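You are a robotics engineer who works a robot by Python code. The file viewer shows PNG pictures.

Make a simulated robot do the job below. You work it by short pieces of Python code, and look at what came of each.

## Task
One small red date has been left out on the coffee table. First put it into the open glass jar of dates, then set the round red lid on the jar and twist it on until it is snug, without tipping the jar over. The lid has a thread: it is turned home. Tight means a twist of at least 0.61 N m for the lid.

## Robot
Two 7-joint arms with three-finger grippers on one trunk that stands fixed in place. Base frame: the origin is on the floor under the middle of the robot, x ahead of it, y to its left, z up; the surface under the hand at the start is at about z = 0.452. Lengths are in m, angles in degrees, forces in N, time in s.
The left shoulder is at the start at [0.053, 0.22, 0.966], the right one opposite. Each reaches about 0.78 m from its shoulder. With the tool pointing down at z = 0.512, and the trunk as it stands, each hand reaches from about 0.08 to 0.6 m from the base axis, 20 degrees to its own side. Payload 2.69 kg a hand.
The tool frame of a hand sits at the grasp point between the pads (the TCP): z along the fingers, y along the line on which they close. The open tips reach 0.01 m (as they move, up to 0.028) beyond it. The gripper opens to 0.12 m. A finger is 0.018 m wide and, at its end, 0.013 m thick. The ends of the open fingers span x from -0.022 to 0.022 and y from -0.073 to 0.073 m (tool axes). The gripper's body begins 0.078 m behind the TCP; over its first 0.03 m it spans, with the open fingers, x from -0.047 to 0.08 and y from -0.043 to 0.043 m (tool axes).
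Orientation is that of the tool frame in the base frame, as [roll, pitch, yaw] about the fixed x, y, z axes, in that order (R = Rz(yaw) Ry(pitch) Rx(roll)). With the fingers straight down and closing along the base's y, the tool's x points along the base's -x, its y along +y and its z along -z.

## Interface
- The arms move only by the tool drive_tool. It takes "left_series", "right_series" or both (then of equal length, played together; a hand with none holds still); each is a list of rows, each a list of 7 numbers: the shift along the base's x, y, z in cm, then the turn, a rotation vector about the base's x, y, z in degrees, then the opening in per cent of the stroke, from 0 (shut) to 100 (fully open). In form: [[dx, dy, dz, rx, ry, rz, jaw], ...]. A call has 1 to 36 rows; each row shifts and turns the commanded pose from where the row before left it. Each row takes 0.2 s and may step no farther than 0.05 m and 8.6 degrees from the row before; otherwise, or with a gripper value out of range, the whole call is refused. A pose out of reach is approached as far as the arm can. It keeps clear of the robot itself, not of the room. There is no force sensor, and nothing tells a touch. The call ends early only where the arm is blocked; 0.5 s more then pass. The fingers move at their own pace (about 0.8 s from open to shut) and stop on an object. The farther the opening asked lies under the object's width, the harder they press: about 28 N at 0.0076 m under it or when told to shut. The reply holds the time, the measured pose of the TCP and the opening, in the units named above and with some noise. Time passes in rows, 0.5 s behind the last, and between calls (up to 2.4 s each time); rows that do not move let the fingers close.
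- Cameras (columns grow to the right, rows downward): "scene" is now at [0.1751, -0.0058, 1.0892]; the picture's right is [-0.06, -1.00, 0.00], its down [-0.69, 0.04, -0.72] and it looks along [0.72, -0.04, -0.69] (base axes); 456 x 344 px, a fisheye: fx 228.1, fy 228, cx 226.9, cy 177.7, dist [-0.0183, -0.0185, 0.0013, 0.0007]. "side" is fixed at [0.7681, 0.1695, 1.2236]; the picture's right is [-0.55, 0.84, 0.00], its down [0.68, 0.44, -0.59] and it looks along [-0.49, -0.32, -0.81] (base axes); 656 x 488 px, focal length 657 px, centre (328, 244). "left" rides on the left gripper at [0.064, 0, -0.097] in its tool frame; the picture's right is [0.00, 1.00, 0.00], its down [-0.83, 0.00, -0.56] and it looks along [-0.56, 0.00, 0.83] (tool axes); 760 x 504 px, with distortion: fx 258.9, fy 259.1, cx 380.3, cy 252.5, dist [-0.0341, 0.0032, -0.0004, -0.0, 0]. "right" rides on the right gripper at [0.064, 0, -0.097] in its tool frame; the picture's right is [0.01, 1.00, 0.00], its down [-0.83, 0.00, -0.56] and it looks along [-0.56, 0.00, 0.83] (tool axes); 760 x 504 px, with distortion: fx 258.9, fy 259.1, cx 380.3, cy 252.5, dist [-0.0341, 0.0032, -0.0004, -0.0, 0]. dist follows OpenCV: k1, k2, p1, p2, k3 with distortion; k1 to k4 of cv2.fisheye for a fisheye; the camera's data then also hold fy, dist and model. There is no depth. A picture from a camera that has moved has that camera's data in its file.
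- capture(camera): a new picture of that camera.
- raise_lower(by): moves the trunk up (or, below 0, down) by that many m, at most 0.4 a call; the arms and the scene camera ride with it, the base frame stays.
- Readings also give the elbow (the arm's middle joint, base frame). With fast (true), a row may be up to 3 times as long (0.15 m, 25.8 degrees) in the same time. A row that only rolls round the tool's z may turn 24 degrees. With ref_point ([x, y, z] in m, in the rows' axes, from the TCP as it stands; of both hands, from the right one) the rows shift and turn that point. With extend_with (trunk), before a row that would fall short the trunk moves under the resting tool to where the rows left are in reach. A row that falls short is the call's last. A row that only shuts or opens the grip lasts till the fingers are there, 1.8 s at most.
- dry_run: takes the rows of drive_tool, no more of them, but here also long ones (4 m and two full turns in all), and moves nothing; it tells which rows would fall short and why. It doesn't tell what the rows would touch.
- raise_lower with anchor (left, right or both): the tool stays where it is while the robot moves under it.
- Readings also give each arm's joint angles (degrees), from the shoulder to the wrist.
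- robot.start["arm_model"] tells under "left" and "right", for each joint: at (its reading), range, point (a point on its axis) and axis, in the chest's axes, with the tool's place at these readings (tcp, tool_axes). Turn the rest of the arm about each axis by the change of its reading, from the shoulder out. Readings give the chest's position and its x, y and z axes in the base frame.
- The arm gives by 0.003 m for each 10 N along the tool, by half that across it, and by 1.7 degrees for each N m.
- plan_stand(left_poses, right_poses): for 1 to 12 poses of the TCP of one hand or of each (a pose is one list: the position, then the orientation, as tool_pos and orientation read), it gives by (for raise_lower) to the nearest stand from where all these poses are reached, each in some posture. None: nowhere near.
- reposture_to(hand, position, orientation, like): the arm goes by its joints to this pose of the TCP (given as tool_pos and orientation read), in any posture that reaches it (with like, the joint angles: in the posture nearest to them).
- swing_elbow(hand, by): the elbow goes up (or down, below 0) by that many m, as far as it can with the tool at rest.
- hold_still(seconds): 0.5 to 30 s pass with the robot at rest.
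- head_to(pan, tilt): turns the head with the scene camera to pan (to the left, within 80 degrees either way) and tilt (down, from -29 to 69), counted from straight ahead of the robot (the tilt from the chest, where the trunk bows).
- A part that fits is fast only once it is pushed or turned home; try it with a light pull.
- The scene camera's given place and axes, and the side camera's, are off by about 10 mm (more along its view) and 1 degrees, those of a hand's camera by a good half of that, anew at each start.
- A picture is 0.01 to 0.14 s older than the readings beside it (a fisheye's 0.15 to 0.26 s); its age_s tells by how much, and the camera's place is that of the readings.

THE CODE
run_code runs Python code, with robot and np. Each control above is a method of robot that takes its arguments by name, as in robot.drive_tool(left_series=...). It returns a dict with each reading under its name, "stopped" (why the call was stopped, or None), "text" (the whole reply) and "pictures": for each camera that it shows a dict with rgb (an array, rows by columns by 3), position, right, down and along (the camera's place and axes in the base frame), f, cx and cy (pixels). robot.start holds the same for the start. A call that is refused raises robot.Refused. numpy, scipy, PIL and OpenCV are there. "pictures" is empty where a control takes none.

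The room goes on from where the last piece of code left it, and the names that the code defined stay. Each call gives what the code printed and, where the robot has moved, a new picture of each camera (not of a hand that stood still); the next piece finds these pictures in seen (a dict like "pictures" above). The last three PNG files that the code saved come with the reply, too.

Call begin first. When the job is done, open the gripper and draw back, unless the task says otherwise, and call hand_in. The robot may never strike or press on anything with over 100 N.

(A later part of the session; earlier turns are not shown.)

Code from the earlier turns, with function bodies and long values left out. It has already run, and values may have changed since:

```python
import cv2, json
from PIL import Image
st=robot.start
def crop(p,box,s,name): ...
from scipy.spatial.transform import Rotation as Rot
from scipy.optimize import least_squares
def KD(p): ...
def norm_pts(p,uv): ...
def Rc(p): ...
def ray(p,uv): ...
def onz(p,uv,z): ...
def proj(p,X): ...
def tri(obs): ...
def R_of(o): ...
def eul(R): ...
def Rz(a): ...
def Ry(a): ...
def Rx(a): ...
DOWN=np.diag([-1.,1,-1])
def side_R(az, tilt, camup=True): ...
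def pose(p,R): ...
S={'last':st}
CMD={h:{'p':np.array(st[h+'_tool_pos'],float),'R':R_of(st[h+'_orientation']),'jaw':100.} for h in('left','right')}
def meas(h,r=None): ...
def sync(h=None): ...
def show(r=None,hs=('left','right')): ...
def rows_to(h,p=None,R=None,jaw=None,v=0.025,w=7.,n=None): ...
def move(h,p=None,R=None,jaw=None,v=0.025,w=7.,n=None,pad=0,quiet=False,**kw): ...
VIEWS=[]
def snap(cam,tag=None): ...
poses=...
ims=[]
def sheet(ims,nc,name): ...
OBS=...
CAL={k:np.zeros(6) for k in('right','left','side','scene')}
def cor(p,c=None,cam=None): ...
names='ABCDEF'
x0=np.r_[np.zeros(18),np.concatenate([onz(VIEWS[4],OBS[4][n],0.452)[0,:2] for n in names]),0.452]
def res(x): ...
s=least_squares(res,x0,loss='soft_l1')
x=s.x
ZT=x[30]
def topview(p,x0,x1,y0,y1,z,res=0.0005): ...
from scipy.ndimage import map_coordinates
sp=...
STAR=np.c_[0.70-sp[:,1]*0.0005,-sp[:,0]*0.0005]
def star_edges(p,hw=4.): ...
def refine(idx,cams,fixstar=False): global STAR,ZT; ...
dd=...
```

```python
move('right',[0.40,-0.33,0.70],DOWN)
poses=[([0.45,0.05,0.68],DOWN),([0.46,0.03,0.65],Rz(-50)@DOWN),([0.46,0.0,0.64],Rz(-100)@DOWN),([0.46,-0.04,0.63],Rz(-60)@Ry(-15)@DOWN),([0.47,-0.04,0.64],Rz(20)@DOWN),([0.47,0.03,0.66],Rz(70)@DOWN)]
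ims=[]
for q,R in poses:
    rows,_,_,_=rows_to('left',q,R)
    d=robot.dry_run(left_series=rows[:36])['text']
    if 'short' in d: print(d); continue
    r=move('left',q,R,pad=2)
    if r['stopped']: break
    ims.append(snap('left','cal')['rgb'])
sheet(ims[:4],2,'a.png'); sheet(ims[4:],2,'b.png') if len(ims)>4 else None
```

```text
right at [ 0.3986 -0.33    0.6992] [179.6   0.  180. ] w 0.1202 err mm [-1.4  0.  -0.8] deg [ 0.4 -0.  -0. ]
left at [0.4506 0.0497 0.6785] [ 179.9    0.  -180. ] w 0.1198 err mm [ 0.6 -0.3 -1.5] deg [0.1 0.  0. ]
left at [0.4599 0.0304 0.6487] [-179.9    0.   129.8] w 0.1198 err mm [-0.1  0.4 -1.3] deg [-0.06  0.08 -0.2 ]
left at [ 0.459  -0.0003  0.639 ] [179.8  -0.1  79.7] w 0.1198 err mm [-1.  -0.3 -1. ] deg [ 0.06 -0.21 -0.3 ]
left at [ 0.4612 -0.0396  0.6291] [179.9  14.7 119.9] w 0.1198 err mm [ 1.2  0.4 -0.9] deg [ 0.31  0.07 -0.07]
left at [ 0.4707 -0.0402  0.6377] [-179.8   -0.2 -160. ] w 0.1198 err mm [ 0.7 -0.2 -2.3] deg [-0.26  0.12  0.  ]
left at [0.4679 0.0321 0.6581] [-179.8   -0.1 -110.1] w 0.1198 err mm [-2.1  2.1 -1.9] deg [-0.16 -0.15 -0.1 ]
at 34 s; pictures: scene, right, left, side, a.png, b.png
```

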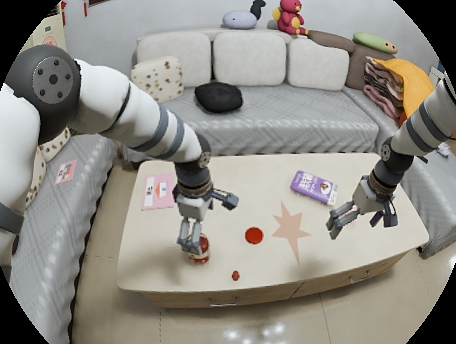

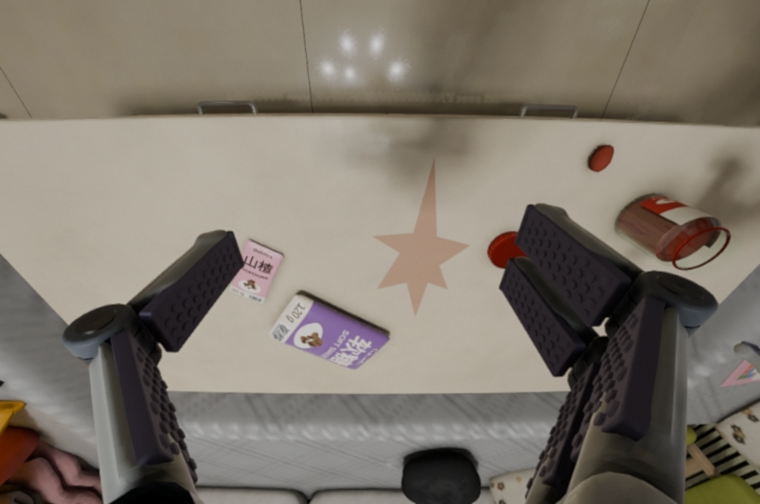

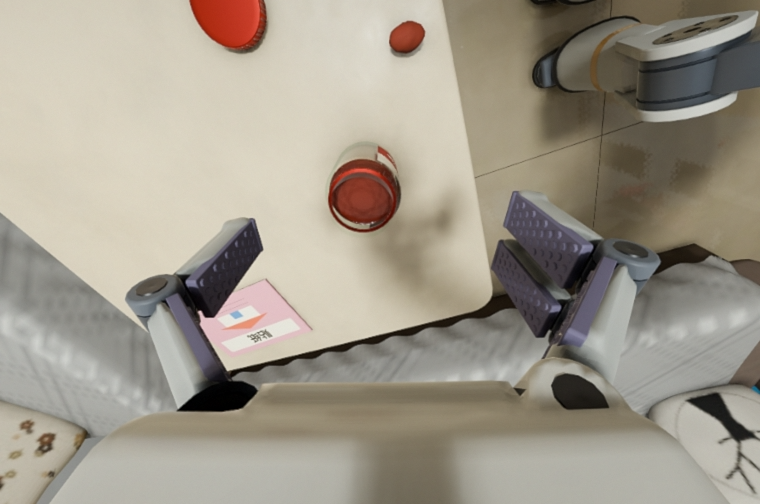

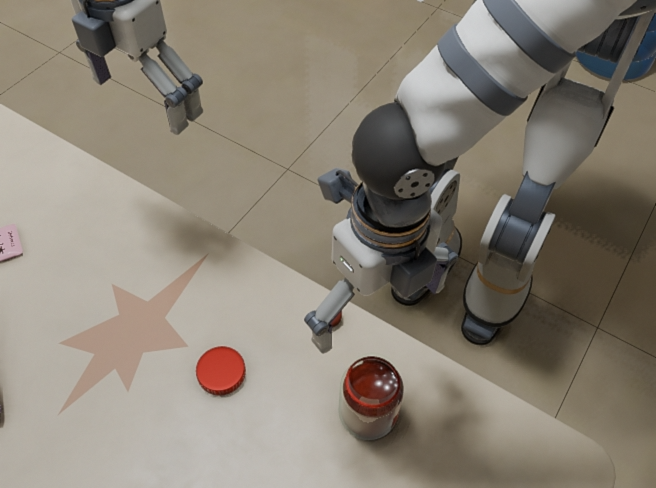

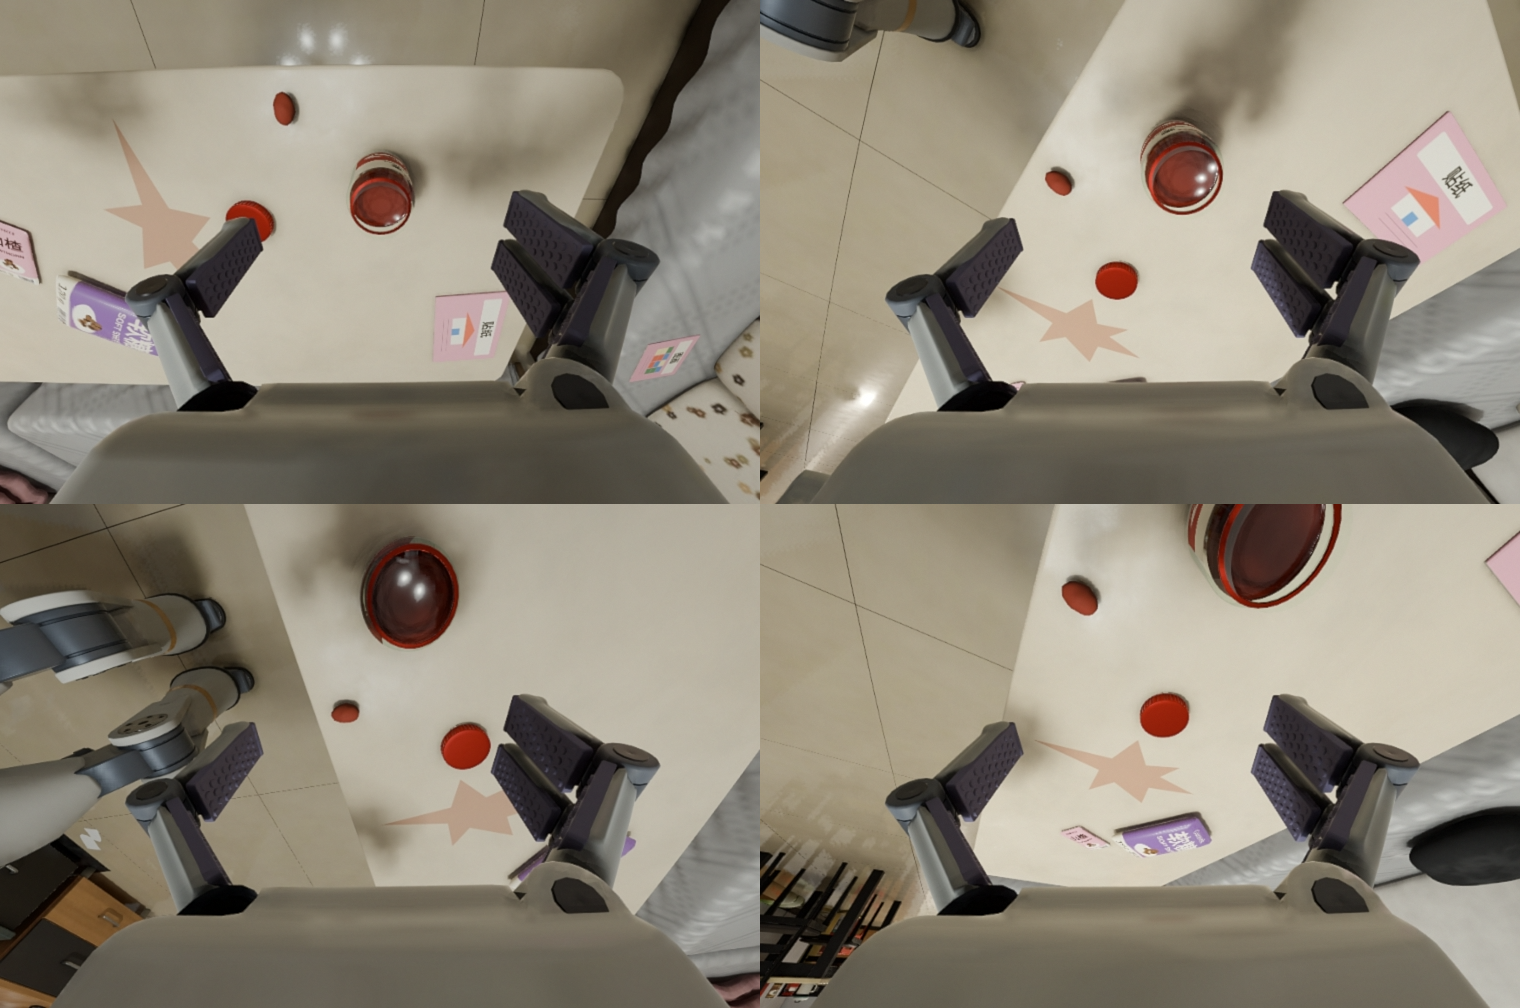

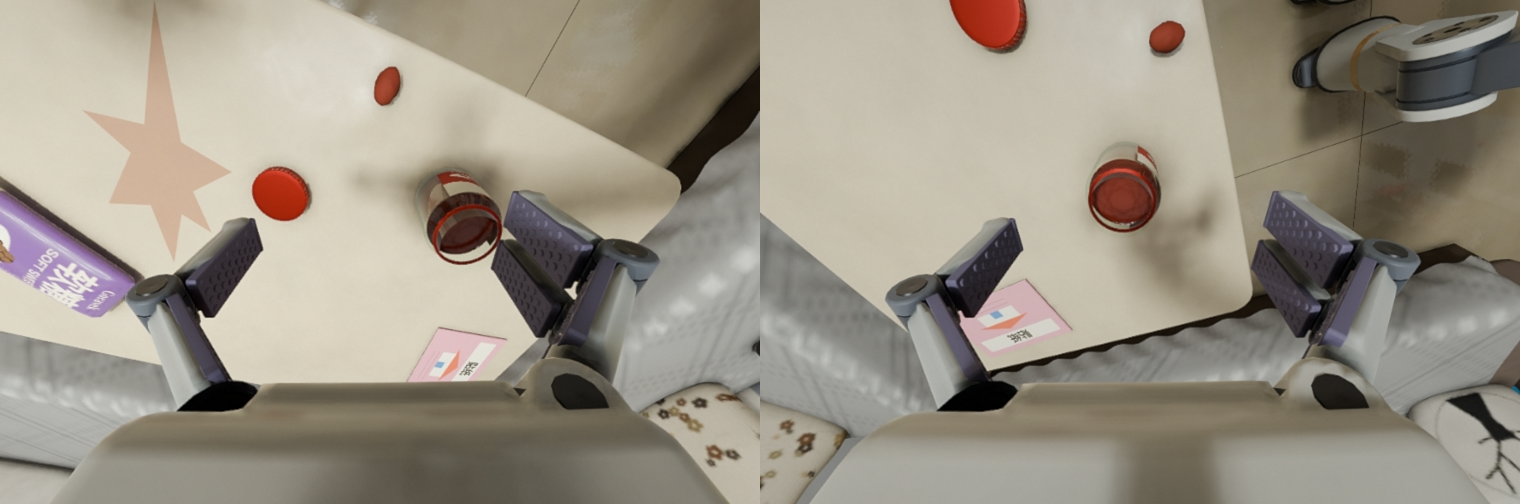

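```python
for it in range(3): dd=refine([0,1,2]+list(range(4,len(VIEWS))),['right','left','side'])
for k,v in dd.items(): print(k,v)
def redmask(img):
    f=img.astype(float); return (f[...,0]-f[...,1])/(f[...,0]+f[...,1]+10)
# date centre from blob centroids
obs=[];
def blob(p,X,thr=0.25):
    q=cor(p); u=proj(q,X)[0]; m=(redmask(p['rgb'])>thr).astype(np.uint8); H,W=m.shape
    if not(5<u[0]<W-5 and 5<u[1]<H-5): return None
    n,lab,stt,cen=cv2.connectedComponentsWithStats(m); l=lab[int(round(u[1])),int(round(u[0]))]
    if l==0: return None
    x,y,w,h,a=stt[l]
    if x==0 or y==0 or x+w>=W or y+h>=H: return None
    return (lab==l),cen[l]
for i,p in enumerate(VIEWS):
    if p['cam']=='scene': continue
    b=blob(p,[0.408,-0.05,0.463])
    if b: obs.append((cor(p),b[1]))
DATE,e=tri(obs); print('date',DATE,np.array(e).round(1).tolist())
sheet([topview(cor(VIEWS[i]),0.375,0.445,-0.085,-0.015,DATE[2],0.0002) for i in (4,10,11,12,16,17)],3,'a.png')
sheet([topview(cor(VIEWS[i]),0.435,0.545,-0.005,0.105,0.547,0.00025) for i in (2,12,13,14,16,17)],3,'b.png')
```

```text
right [ 1.3 -4.6 11.2] [-0.07  0.36 -0.01]
left [-0.5  2.4 -3.2] [0.04 0.52 0.2 ]
side [-3.3  1.5  5. ] [-0.56  0.45 -0.26]
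ZT 0.45274905866086596
right [ 1.3 -4.5 11.2] [-0.06  0.36 -0.  ]
left [-0.4  2.5 -3.2] [0.05 0.51 0.2 ]
side [-3.6  1.6  5.2] [-0.55  0.47 -0.26]
ZT 0.45284123197526494
right [ 1.3 -4.6 11.2] [-0.07  0.36 -0.  ]
left [-0.4  2.5 -3.2] [0.05 0.51 0.2 ]
side [-3.6  1.6  5.2] [-0.55  0.47 -0.26]
ZT 0.45283675575075044
0 (117, 0.18, array([ 0.2,  0. , -0. ]), array([0.  , 0.13, 0.01]))
1 (120, 0.16, array([-0. , -0.1,  0. ]), array([0.01, 0.01, 0.02]))
2 (117, 0.09, array([-0.,  0.,  0.]), array([-0.,  0., -0.]))
4 (120, 0.09, array([-0.6, -0.1, -0. ]), array([ 0.03, -0.08, -0.03]))
5 (113, 0.1, array([-0.1, -0.2,  0.2]), array([ 0.02,  0.01, -0.  ]))
6 (40, 0.12, array([-0.1,  0.1, -0.1]), array([-0.  , -0.02, -0.01]))
7 (100, 0.1, array([-0.1, -0.4, -0.8]), array([ 0.07, -0.05,  0.  ]))
8 (120, 0.08, array([ 0.3,  0.1, -0.1]), array([-0.03,  0.03,  0.03]))
9 (110, 0.09, array([0.2, 0.2, 0.3]), array([-0.02,  0.01, -0.  ]))
10 (94, 0.18, array([-0.2,  0.1,  0.1]), array([ 0.01, -0.01, -0.03]))
11 (78, 0.15, array([0.1, 0. , 0.2]), array([-0.11,  0.01,  0.02]))
12 (85, 0.09, array([ 0.,  0., -0.]), array([ 0.01,  0.01, -0.02]))
13 (119, 0.13, array([-0.1, -0.3, -0. ]), array([ 0.06, -0.02,  0.02]))
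14 (87, 0.1, array([ 0. , -0.1,  0. ]), array([0.04, 0.  , 0.01]))
15 (118, 0.17, array([-0.2,  0.2, -0.1]), array([-0.12, -0.05, -0.01]))
16 (120, 0.1, array([0.5, 0.3, 0.1]), array([-0.06,  0.05, -0.01]))
date [ 0.4106 -0.0539  0.4628] [[0.3, 0.5], [-0.2, 0.3], [0.2, -0.6], [-2.0, 0.2], [-0.6, -0.6], [0.1, 0.6], [-1.2, 0.7], [0.4, 1.3], [-0.0, -0.1], [-0.6, -0.6], [-0.2, -0.3], [-1.4, -0.3], [1.4, 1.6], [0.7, 1.1]]
at 34 s; pictures: a.png, b.png
```

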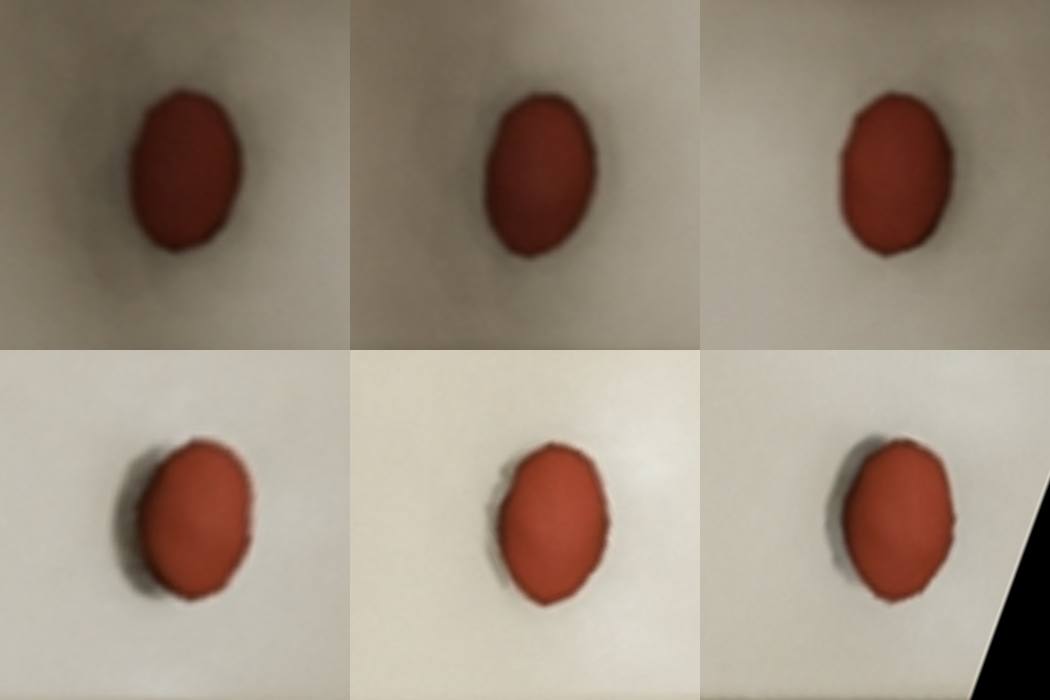

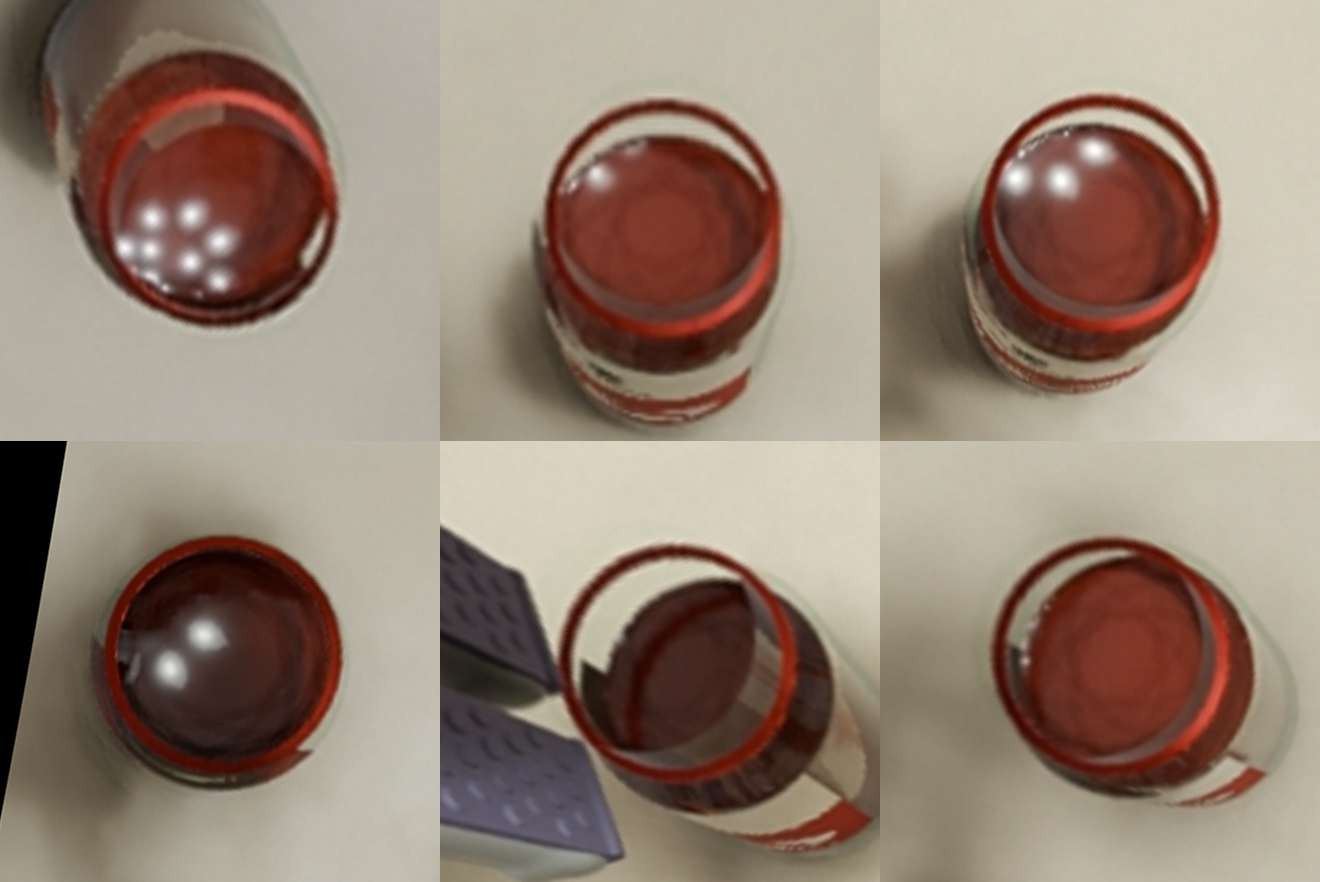

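```python
move('left',[0.38,0.25,0.75],DOWN)
move('right',[0.42,-0.28,0.76],DOWN)
r=robot.raise_lower(by=-0.1); S['last']=r; print(r['text']); sync()
```

```text
left at [0.3786 0.2493 0.747 ] [-180.     0.   179.9] w 0.1198 err mm [-1.4 -0.7 -3. ] deg [-0.   0.  -0.1]
right at [ 0.4216 -0.2807  0.7576] [-179.8    0.1  180. ] w 0.1202 err mm [ 1.6 -0.7 -2.4] deg [-0.2 -0.1 -0. ]
time_s: 40.2
left_tool_pos: [0.3798, 0.2511, 0.6497]
left_orientation: [-180.0, -0.1, -179.9]
left_width: 0.1198
left_joint angles: [170.1, 50.6, 34.3, 124.5, -75.4, -61.5, 56.6]
left_elbow: [0.2217, 0.435, 0.9958]
right_tool_pos: [0.42, -0.2805, 0.6601]
right_orientation: [180.0, -0.1, 179.9]
right_width: 0.1202
right_joint angles: [169.8, -23.0, -33.0, 113.1, 55.2, -48.6, -54.8]
right_elbow: [0.2795, -0.1216, 1.0451]
trunk travel left (down, up): [-0.238, 0.2]
chest position: [0.0545, 0.0, 0.8813]
chest axes: [[0.8222, 0.0, -0.5692], [0.0, 1.0, 0.0], [0.5692, 0.0, 0.8222]]
head pan, tilt: [-3.6, 43.6]
at 40 s; pictures: scene, right, left, side
```

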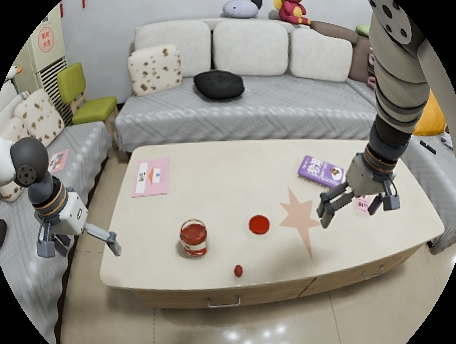

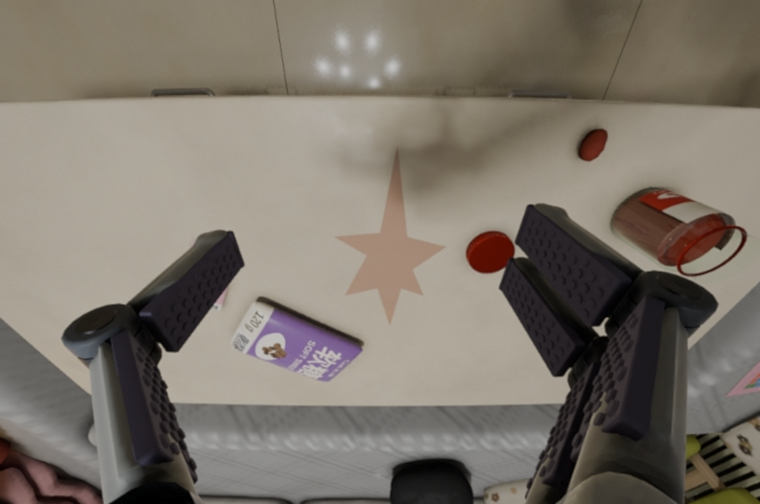

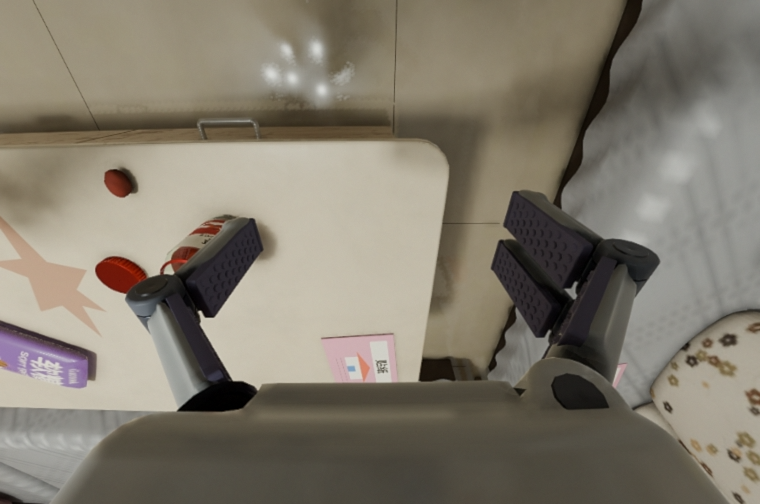

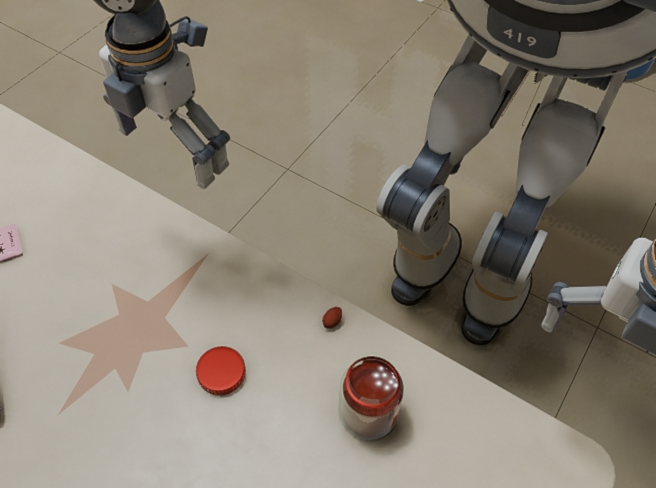

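```python
AM=st['arm_model']
def chest(r=None):
    r=r or S['last']; return np.array(r['chest position']),np.array(r['chest axes']).T
def fk(h,q,ch=None):
    m=AM[h]; cp,cR=ch or chest(); R=np.eye(3); t=np.zeros(3); pts=[]
    for i in range(7):
        a=np.array(m['axis'][i]); a=a/np.linalg.norm(a); pt=np.array(m['point'][i]); pts.append(cp+cR@(R@pt+t))
        Ri=Rot.from_rotvec(a*np.radians(q[i]-m['at'][i])).as_matrix(); t=R@(pt-Ri@pt)+t; R=R@Ri
    return cp+cR@(R@np.array(m['tcp'])+t), cR@R@np.array(m['tool_axes']).T, np.array(pts)
for h in('left','right'):
    p,R,pts=fk(h,S['last'][h+'_joint angles']); print(p,eul(R),pts[3],S['last'][h+'_elbow'])
def ik(h,p,R,q0,ch=None,wt=0.002):
    rg=np.array(AM[h]['range']); mid=rg.mean(1); half=(rg[:,1]-rg[:,0])/2
    def f(q):
        a,B,_=fk(h,q,ch); return np.r_[(a-p)*10,Rot.from_matrix(B@R.T).as_rotvec()*2,wt*10*((q-mid)/half)**3]
    s=least_squares(f,np.clip(q0,rg[:,0]+1,rg[:,1]-1),bounds=(rg[:,0],rg[:,1])); a,B,pts=fk(h,s.x,ch)
    return s.x,np.linalg.norm(a-p),pts
JAR=np.array([0.4917,0.0485,0.547])
for nm,p in (('date',[0.41,-0.053,0.48]),('lid',[0.548,-0.128,0.48]),('jar',[0.492,0.049,0.56]),('jarhi',[0.492,0.049,0.62])):
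    q,e,pts=ik('right',np.array(p),DOWN,[150,10,0,80,0,-30,0]); print(nm,q.round(0),round(e,4),'elbow',pts[3].round(2),'wrist',pts[5].round(2))
for az in(-30,-45,-60,-75):
  for tl in (10,20):
    for q0 in ([60,40,0,90,0,20,0],[60,40,0,90,0,20,150],[60,40,0,90,0,20,-150]):
        q,e,pts=ik('left',np.array([0.492,0.049,0.498]),side_R(az,tl,True),q0); print(az,tl,q.round(0),round(e,4),'elbow',pts[3].round(2),'wrist',pts[5].round(2))
```

```text
[0.3804 0.2505 0.6511] [ 179.9837   -0.1255 -179.8759] [0.226  0.4351 0.9939] [0.2217, 0.435, 0.9958]
[ 0.4216 -0.2813  0.6612] [-179.9673   -0.0917  179.8435] [ 0.2813 -0.1207  1.0473] [0.2795, -0.1216, 1.0451]
date [121.  16.  60.  97. -98. -60.  83.] 0.0 elbow [ 0.36 -0.28  0.84] wrist [ 0.41 -0.05  0.7 ]
lid [119.  14.  59.  59. -77. -60.  43.] 0.0 elbow [ 0.36 -0.27  0.83] wrist [ 0.55 -0.13  0.7 ]
jar [123.  -4.  72.  63. -83. -73.  66.] 0.0 elbow [ 0.36 -0.17  0.85] wrist [0.49 0.05 0.78]
jarhi [131.  -2.  74.  66. -78. -78.  66.] 0.0 elbow [ 0.36 -0.18  0.89] wrist [0.49 0.05 0.84]
-30 10 [ 74.  37.  83.  98. -62.  46. 118.] 0.0 elbow [0.23 0.38 0.68] wrist [0.3  0.16 0.54]
-30 10 [ 74.  37.  83.  98. -62.  46. 118.] 0.0 elbow [0.23 0.38 0.68] wrist [0.3  0.16 0.54]
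-30 10 [ 115.  -23.  -12.   97.   -8.   97. -172.] 0.0042 elbow [0.33 0.11 0.8 ] wrist [0.31 0.16 0.54]
-30 20 [ 80.  39.  81. 104. -40.  44. 103.] 0.0 elbow [0.24 0.38 0.7 ] wrist [0.31 0.15 0.57]
-30 20 [ 80.  39.  81. 104. -40.  44. 103.] 0.0 elbow [0.24 0.38 0.7 ] wrist [0.31 0.15 0.57]
-30 20 [ 124.  -23.   -8.  104.  -11.   86. -172.] 0.0042 elbow [0.34 0.11 0.84] wrist [0.32 0.16 0.57]
-45 10 [ 84.  41.  75.  93. -83.  34. 143.] 0.0 elbow [0.25 0.39 0.71] wrist [0.34 0.2  0.54]
-45 10 [ 84.  41.  75.  93. -83.  34. 143.] 0.0 elbow [0.25 0.39 0.71] wrist [0.34 0.2  0.54]
-45 10 [ 115.  -19.  -17.   93.  -25.   97. -172.] 0.0 elbow [0.34 0.13 0.8 ] wrist [0.34 0.2  0.54]
-45 20 [ 77.  44.  90. 100. -51.  19. 106.] 0.0 elbow [0.23 0.4  0.7 ] wrist [0.35 0.2  0.57]
-45 20 [ 77.  44.  90. 100. -51.  19. 106.] 0.0 elbow [0.23 0.4  0.7 ] wrist [0.35 0.2  0.57]
-45 20 [ 123.  -20.  -15.  100.  -27.   86. -172.] 0.0 elbow [0.35 0.13 0.83] wrist [0.35 0.2  0.57]
-60 10 [ 94.  39.  64.  83.  66. -35.  -1.] 0.0 elbow [0.27 0.38 0.74] wrist [0.38 0.24 0.54]
-60 10 [109.  28.  35.  83. -90.  53. 172.] 0.0007 elbow [0.32 0.34 0.78] wrist [0.38 0.24 0.54]
-60 10 [ 116.  -10.  -16.   83.  -48.   92. -172.] 0.0 elbow [0.35 0.18 0.8 ] wrist [0.38 0.24 0.54]
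-60 20 [ 97.  42.  68.  91.  70. -19.  -6.] 0.0 elbow [0.27 0.4  0.75] wrist [0.39 0.23 0.57]
-60 20 [112.  34.  43.  91. -90.  34. 168.] 0.0 elbow [0.31 0.37 0.79] wrist [0.39 0.23 0.57]
-60 20 [ 123.  -12.  -15.   91.  -50.   82. -172.] 0.0 elbow [0.36 0.17 0.83] wrist [0.39 0.23 0.57]
-75 10 [ 98.  34.  60.  68.  38. -46.  27.] 0.0 elbow [0.29 0.36 0.74] wrist [0.44 0.26 0.54]
-75 10 [116.  21.  22.  83. -90.  60. 172.] 0.0159 elbow [0.34 0.31 0.8 ] wrist [0.39 0.24 0.55]
-75 10 [ 98.  34.  60.  68.  38. -46.  27.] 0.0 elbow [0.29 0.36 0.74] wrist [0.44 0.26 0.54]
-75 20 [103.  37.  61.  77.  30. -32.  35.] 0.0 elbow [0.3  0.38 0.77] wrist [0.44 0.25 0.57]
-75 20 [121.  23.  24.  89. -90.  46. 172.] 0.0124 elbow [0.34 0.32 0.83] wrist [0.4  0.23 0.58]
-75 20 [ 110.   32.   46.   77. -132.   37. -156.] 0.0 elbow [0.32 0.36 0.79] wrist [0.44 0.25 0.57]
at 40 s; pictures: none, as the robot has not moved
```

```python
AZ,TL=-40,15
RL=side_R(AZ,TL,True); dirL=Rz(AZ)@np.array([1.,0,0])
pL0=np.array([0.42,0.22,0.66])
q1,e,pts=ik('left',pL0,RL,[78,40,80,98,-60,38,115]); print(q1.round(0),e,pts[3],pts[5])
q0=np.array(S['last']['left_joint angles'])
for t in np.linspace(0,1,9):
    p,R,pts=fk('left',q0+(q1-q0)*t); print(round(t,2),p.round(3),R[:,2].round(2),'elbow',pts[3].round(2),'wrist',pts[5].round(2))
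pR0=np.array([0.45,-0.16,0.62])
q2,e,pts=ik('right',pR0,DOWN,[140,20,40,90,-60,-50,50]); print(q2.round(0),e,pts[3],pts[5])
q0=np.array(S['last']['right_joint angles'])
for t in np.linspace(0,1,9):
    p,R,pts=fk('right',q0+(q2-q0)*t); print(round(t,2),p.round(3),R[:,2].round(2),'elbow',pts[3].round(2),'wrist',pts[5].round(2))
```

```text
[106.  92.  69. 133. -87.  15. 151.] 3.152254729044409e-05 [0.0841 0.5121 0.855 ] [0.2568 0.3568 0.717 ]
0.0 [0.38  0.251 0.651] [-0.  0. -1.] elbow [0.23 0.44 0.99] wrist [0.38 0.25 0.87]
0.12 [0.38  0.21  0.628] [ 0.02 -0.22 -0.98] elbow [0.23 0.45 0.96] wrist [0.37 0.26 0.84]
0.25 [0.381 0.176 0.617] [ 0.07 -0.42 -0.91] elbow [0.22 0.47 0.93] wrist [0.37 0.27 0.82]
0.38 [0.385 0.153 0.616] [ 0.14 -0.57 -0.81] elbow [0.21 0.48 0.9 ] wrist [0.35 0.28 0.79]
0.5 [0.392 0.143 0.62 ] [ 0.24 -0.68 -0.69] elbow [0.19 0.49 0.88] wrist [0.34 0.29 0.77]
0.62 [0.402 0.145 0.628] [ 0.37 -0.74 -0.57] elbow [0.16 0.5  0.86] wrist [0.32 0.31 0.75]
0.75 [0.411 0.161 0.637] [ 0.5  -0.74 -0.45] elbow [0.14 0.5  0.85] wrist [0.3  0.32 0.74]
0.88 [0.418 0.186 0.648] [ 0.62 -0.7  -0.35] elbow [0.11 0.51 0.85] wrist [0.28 0.34 0.72]
1.0 [0.42 0.22 0.66] [ 0.74 -0.62 -0.26] elbow [0.08 0.51 0.86] wrist [0.26 0.36 0.72]
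[134.  39.  72. 105. -86. -77.  64.] 3.4391326588895217e-06 [ 0.3114 -0.3839  0.9011] [ 0.45   -0.16    0.8404]
0.0 [ 0.422 -0.281  0.661] [-0. -0. -1.] elbow [ 0.28 -0.12  1.05] wrist [ 0.42 -0.28  0.88]
0.12 [ 0.348 -0.233  0.612] [-0.35  0.11 -0.93] elbow [ 0.3  -0.15  1.03] wrist [ 0.43 -0.26  0.82]
0.25 [ 0.288 -0.197  0.597] [-0.6   0.13 -0.79] elbow [ 0.32 -0.19  1.02] wrist [ 0.42 -0.23  0.77]
0.38 [ 0.251 -0.176  0.595] [-0.74  0.06 -0.67] elbow [ 0.33 -0.22  1.  ] wrist [ 0.41 -0.19  0.74]
0.5 [ 0.243 -0.164  0.594] [-0.76 -0.03 -0.64] elbow [ 0.34 -0.25  0.98] wrist [ 0.41 -0.16  0.74]
0.62 [ 0.261 -0.154  0.589] [-0.69 -0.09 -0.72] elbow [ 0.34 -0.29  0.96] wrist [ 0.41 -0.13  0.75]
0.75 [ 0.305 -0.144  0.586] [-0.53 -0.09 -0.84] elbow [ 0.34 -0.32  0.94] wrist [ 0.42 -0.12  0.77]
0.88 [ 0.371 -0.142  0.593] [-0.3  -0.04 -0.95] elbow [ 0.33 -0.35  0.92] wrist [ 0.44 -0.13  0.8 ]
1.0 [ 0.45 -0.16  0.62] [-0.  0. -1.] elbow [ 0.31 -0.38  0.9 ] wrist [ 0.45 -0.16  0.84]
at 40 s; pictures: none, as the robot has not moved
```

```python
def repost(h,p,R,like):
    r=robot.reposture_to(hand=h,position=list(map(float,p)),orientation=list(map(float,eul(R))),like=list(map(float,like))); S['last']=r
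    CMD[h]['p']=np.array(p,float); CMD[h]['R']=R; show(r,(h,)); print(r[h+'_elbow']); return r
r=repost('left',pL0,RL,q1)
r=move('right',[0.45,-0.20,0.62],DOWN); show(r); print(r['right_elbow'])
```

```text
t 42.5 stopped None
  left [0.4197 0.2203 0.6604] [179.7 -74.9 -39.8] w 0.1198 q [126.6  91.7  49.2 132.4 -86.2  14.4 150.7]
[0.0854, 0.5123, 0.8538]
right at [ 0.4518 -0.2017  0.6196] [ 179.9    0.  -179.7] w 0.1202 err mm [ 1.8 -1.7 -0.4] deg [0.1 0.  0.3]
t 43.7 stopped None
  left [0.4197 0.2202 0.6606] [-179.8  -74.9  -40.2] w 0.1198 q [126.5  91.6  49.1 132.4 -86.3  14.5 150.6]
  right [ 0.4518 -0.2017  0.6196] [ 179.9    0.  -179.7] w 0.1202 q [166.9 -23.6 -17.4 105.7  48.5 -39.8 -35.9]
[0.2882, -0.1106, 1.0336]
at 44 s; pictures: scene, right, left, side
```

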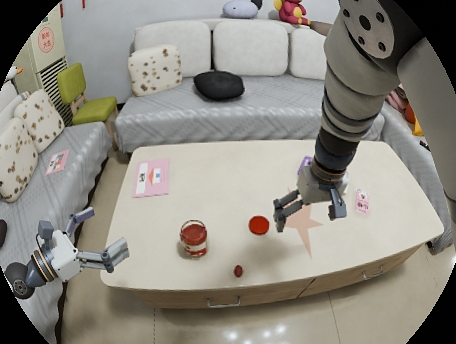

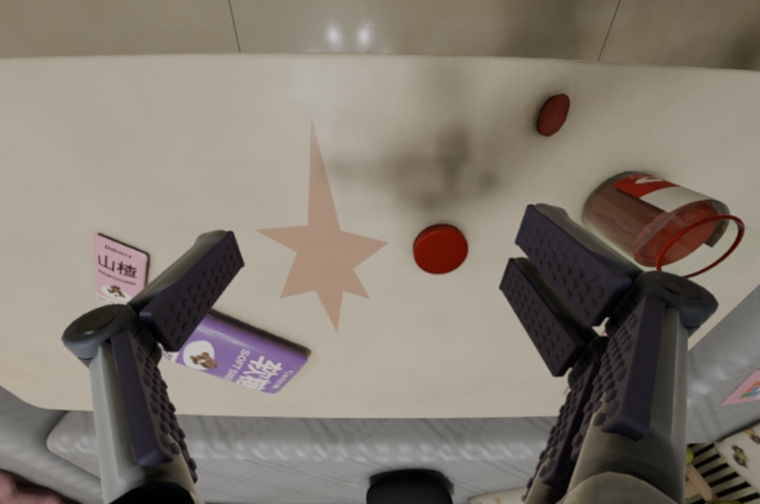

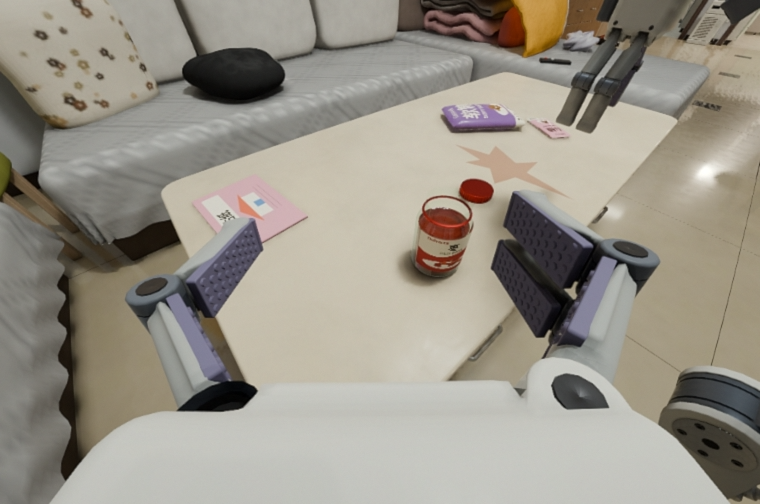

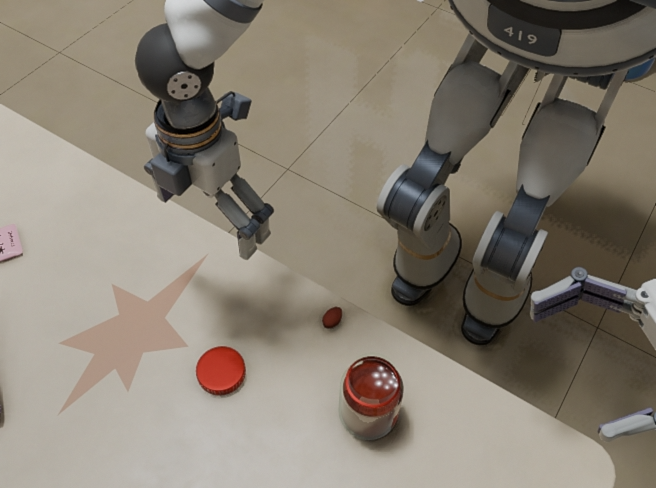

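```python
pR0=np.array([0.45,-0.18,0.62])
def ik_near(h,p,R,q0):
    rg=np.array(AM[h]['range']); q0=np.array(q0,float)
    def f(q):
        a,B,_=fk(h,q); return np.r_[(a-p)*10,Rot.from_matrix(B@R.T).as_rotvec()*2,1e-4*(q-q0)]
    s=least_squares(f,np.clip(q0,rg[:,0]+1,rg[:,1]-1),bounds=(rg[:,0],rg[:,1])); a,B,pts=fk(h,s.x)
    return s.x,np.linalg.norm(a-p),pts
q2,e,pts=ik_near('right',pR0,DOWN,[158,15,25,105,-45,-40,35]); print(q2.round(0),e,pts[3])
q0=np.array(S['last']['right_joint angles'])
for t in np.linspace(0,1,5):
    p,R,pts=fk('right',q0+(q2-q0)*t); print(round(t,2),p.round(3),R[:,2].round(2),'elbow',pts[3].round(2),'wrist',pts[5].round(2))
r=repost('right',pR0,DOWN,q2)
```

```text
[166.  15.  21. 106. -45. -38.  42.] 2.640755861062296e-07 [ 0.3007 -0.286   1.0392]
0.0 [ 0.453 -0.202  0.619] [ 0.  0. -1.] elbow [ 0.29 -0.11  1.03] wrist [ 0.45 -0.2   0.84]
0.25 [ 0.413 -0.199  0.604] [-0.17  0.   -0.99] elbow [ 0.3  -0.15  1.04] wrist [ 0.45 -0.2   0.82]
0.5 [ 0.399 -0.196  0.6  ] [-0.22 -0.02 -0.97] elbow [ 0.31 -0.2   1.04] wrist [ 0.45 -0.19  0.82]
0.75 [ 0.412 -0.19   0.604] [-0.17 -0.03 -0.99] elbow [ 0.31 -0.24  1.04] wrist [ 0.45 -0.18  0.82]
1.0 [ 0.45 -0.18  0.62] [-0.  0. -1.] elbow [ 0.3  -0.29  1.04] wrist [ 0.45 -0.18  0.84]
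t 46.0 stopped None
  right [ 0.451  -0.1798  0.6193] [-179.9    0.1 -180. ] w 0.1202 q [165.4  15.6  21.9 105.6 -45.6 -38.5  42.1]
[0.3006, -0.2893, 1.0399]
at 46 s; pictures: scene, right, side
```

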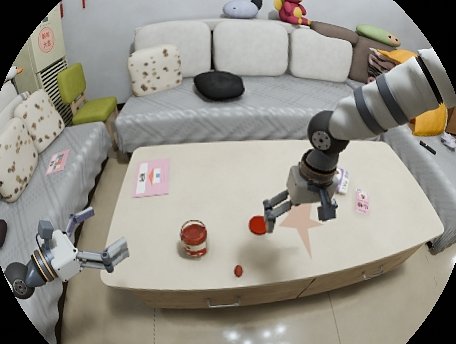

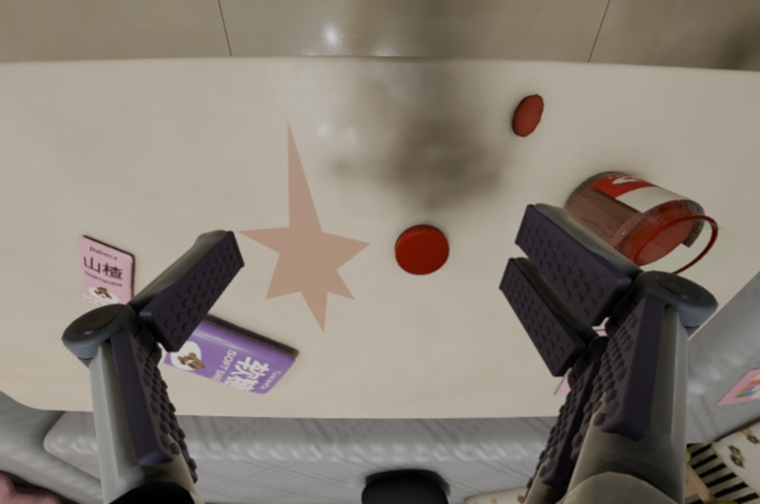

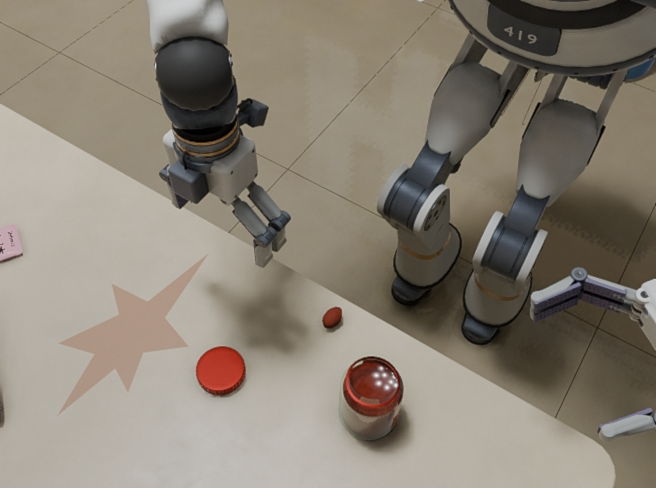

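```python
pre=np.r_[JAR[:2]-0.10*dirL[:2],0.54]
r=move('left',[*pre[:2],0.62],RL); r=move('left',pre,RL,pad=1); show(r); print(r['left_elbow'])
move('right',[0.42,-0.09,0.56],Rz(-6)@DOWN,pad=1)
G={}
for j in (100,70,50,35,17):
    move('right',jaw=j,n=1); robot.hold_still(seconds=0.5); G[j]=(snap('left','g'),snap('right','g'),snap('side','g'),meas('right'),S['last']['right_width'])
sheet([G[j][0]['rgb'] for j in (100,50,35,17)],2,'a.png')
sheet([G[j][1]['rgb'] for j in (70,50,35,17)],2,'b.png')
```

```text
left at [0.4133 0.1131 0.6183] [-179.5  -75.   -40.3] w 0.1198 err mm [-1.8  0.3 -1.7] deg [ 0.1  -0.08  0.18]
left at [0.4114 0.1148 0.538 ] [-179.8  -75.1  -40.3] w 0.1198 err mm [-3.7  2.  -2. ] deg [-0.03 -0.11 -0.11]
t 48.7 stopped None
  left [0.4114 0.1148 0.538 ] [-179.8  -75.1  -40.3] w 0.1198 q [102.9  53.9  46.1 119.6 -66.6  51.3 129.4]
  right [ 0.4494 -0.1805  0.621 ] [-179.9    0.2 -179.9] w 0.1202 q [165.5  15.5  21.9 105.6 -45.5 -38.5  42. ]
[0.2361, 0.4432, 0.7842]
right at [ 0.4215 -0.0879  0.5581] [-179.7   -0.1  174.1] w 0.1202 err mm [ 1.5  2.1 -1.9] deg [-0.29  0.13  0.1 ]
right at [ 0.4215 -0.0881  0.5583] [-179.9   -0.1  174.2] w 0.1202 err mm [ 1.5  1.9 -1.7] deg [-0.09  0.11  0.2 ]
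right at [ 0.4215 -0.0882  0.5583] [-179.9   -0.1  174.2] w 0.084 err mm [ 1.5  1.8 -1.7] deg [-0.09  0.11  0.2 ]
right at [ 0.4215 -0.0882  0.5583] [-179.9   -0.1  174.2] w 0.06 err mm [ 1.5  1.8 -1.7] deg [-0.09  0.11  0.2 ]
right at [ 0.4215 -0.0882  0.5583] [-179.9   -0.1  174.2] w 0.0418 err mm [ 1.5  1.8 -1.7] deg [-0.09  0.11  0.2 ]
right at [ 0.4215 -0.0882  0.5583] [-179.9   -0.1  174.2] w 0.02 err mm [ 1.5  1.8 -1.7] deg [-0.09  0.11  0.2 ]
at 57 s; pictures: scene, right, left, side, a.png, b.png
```

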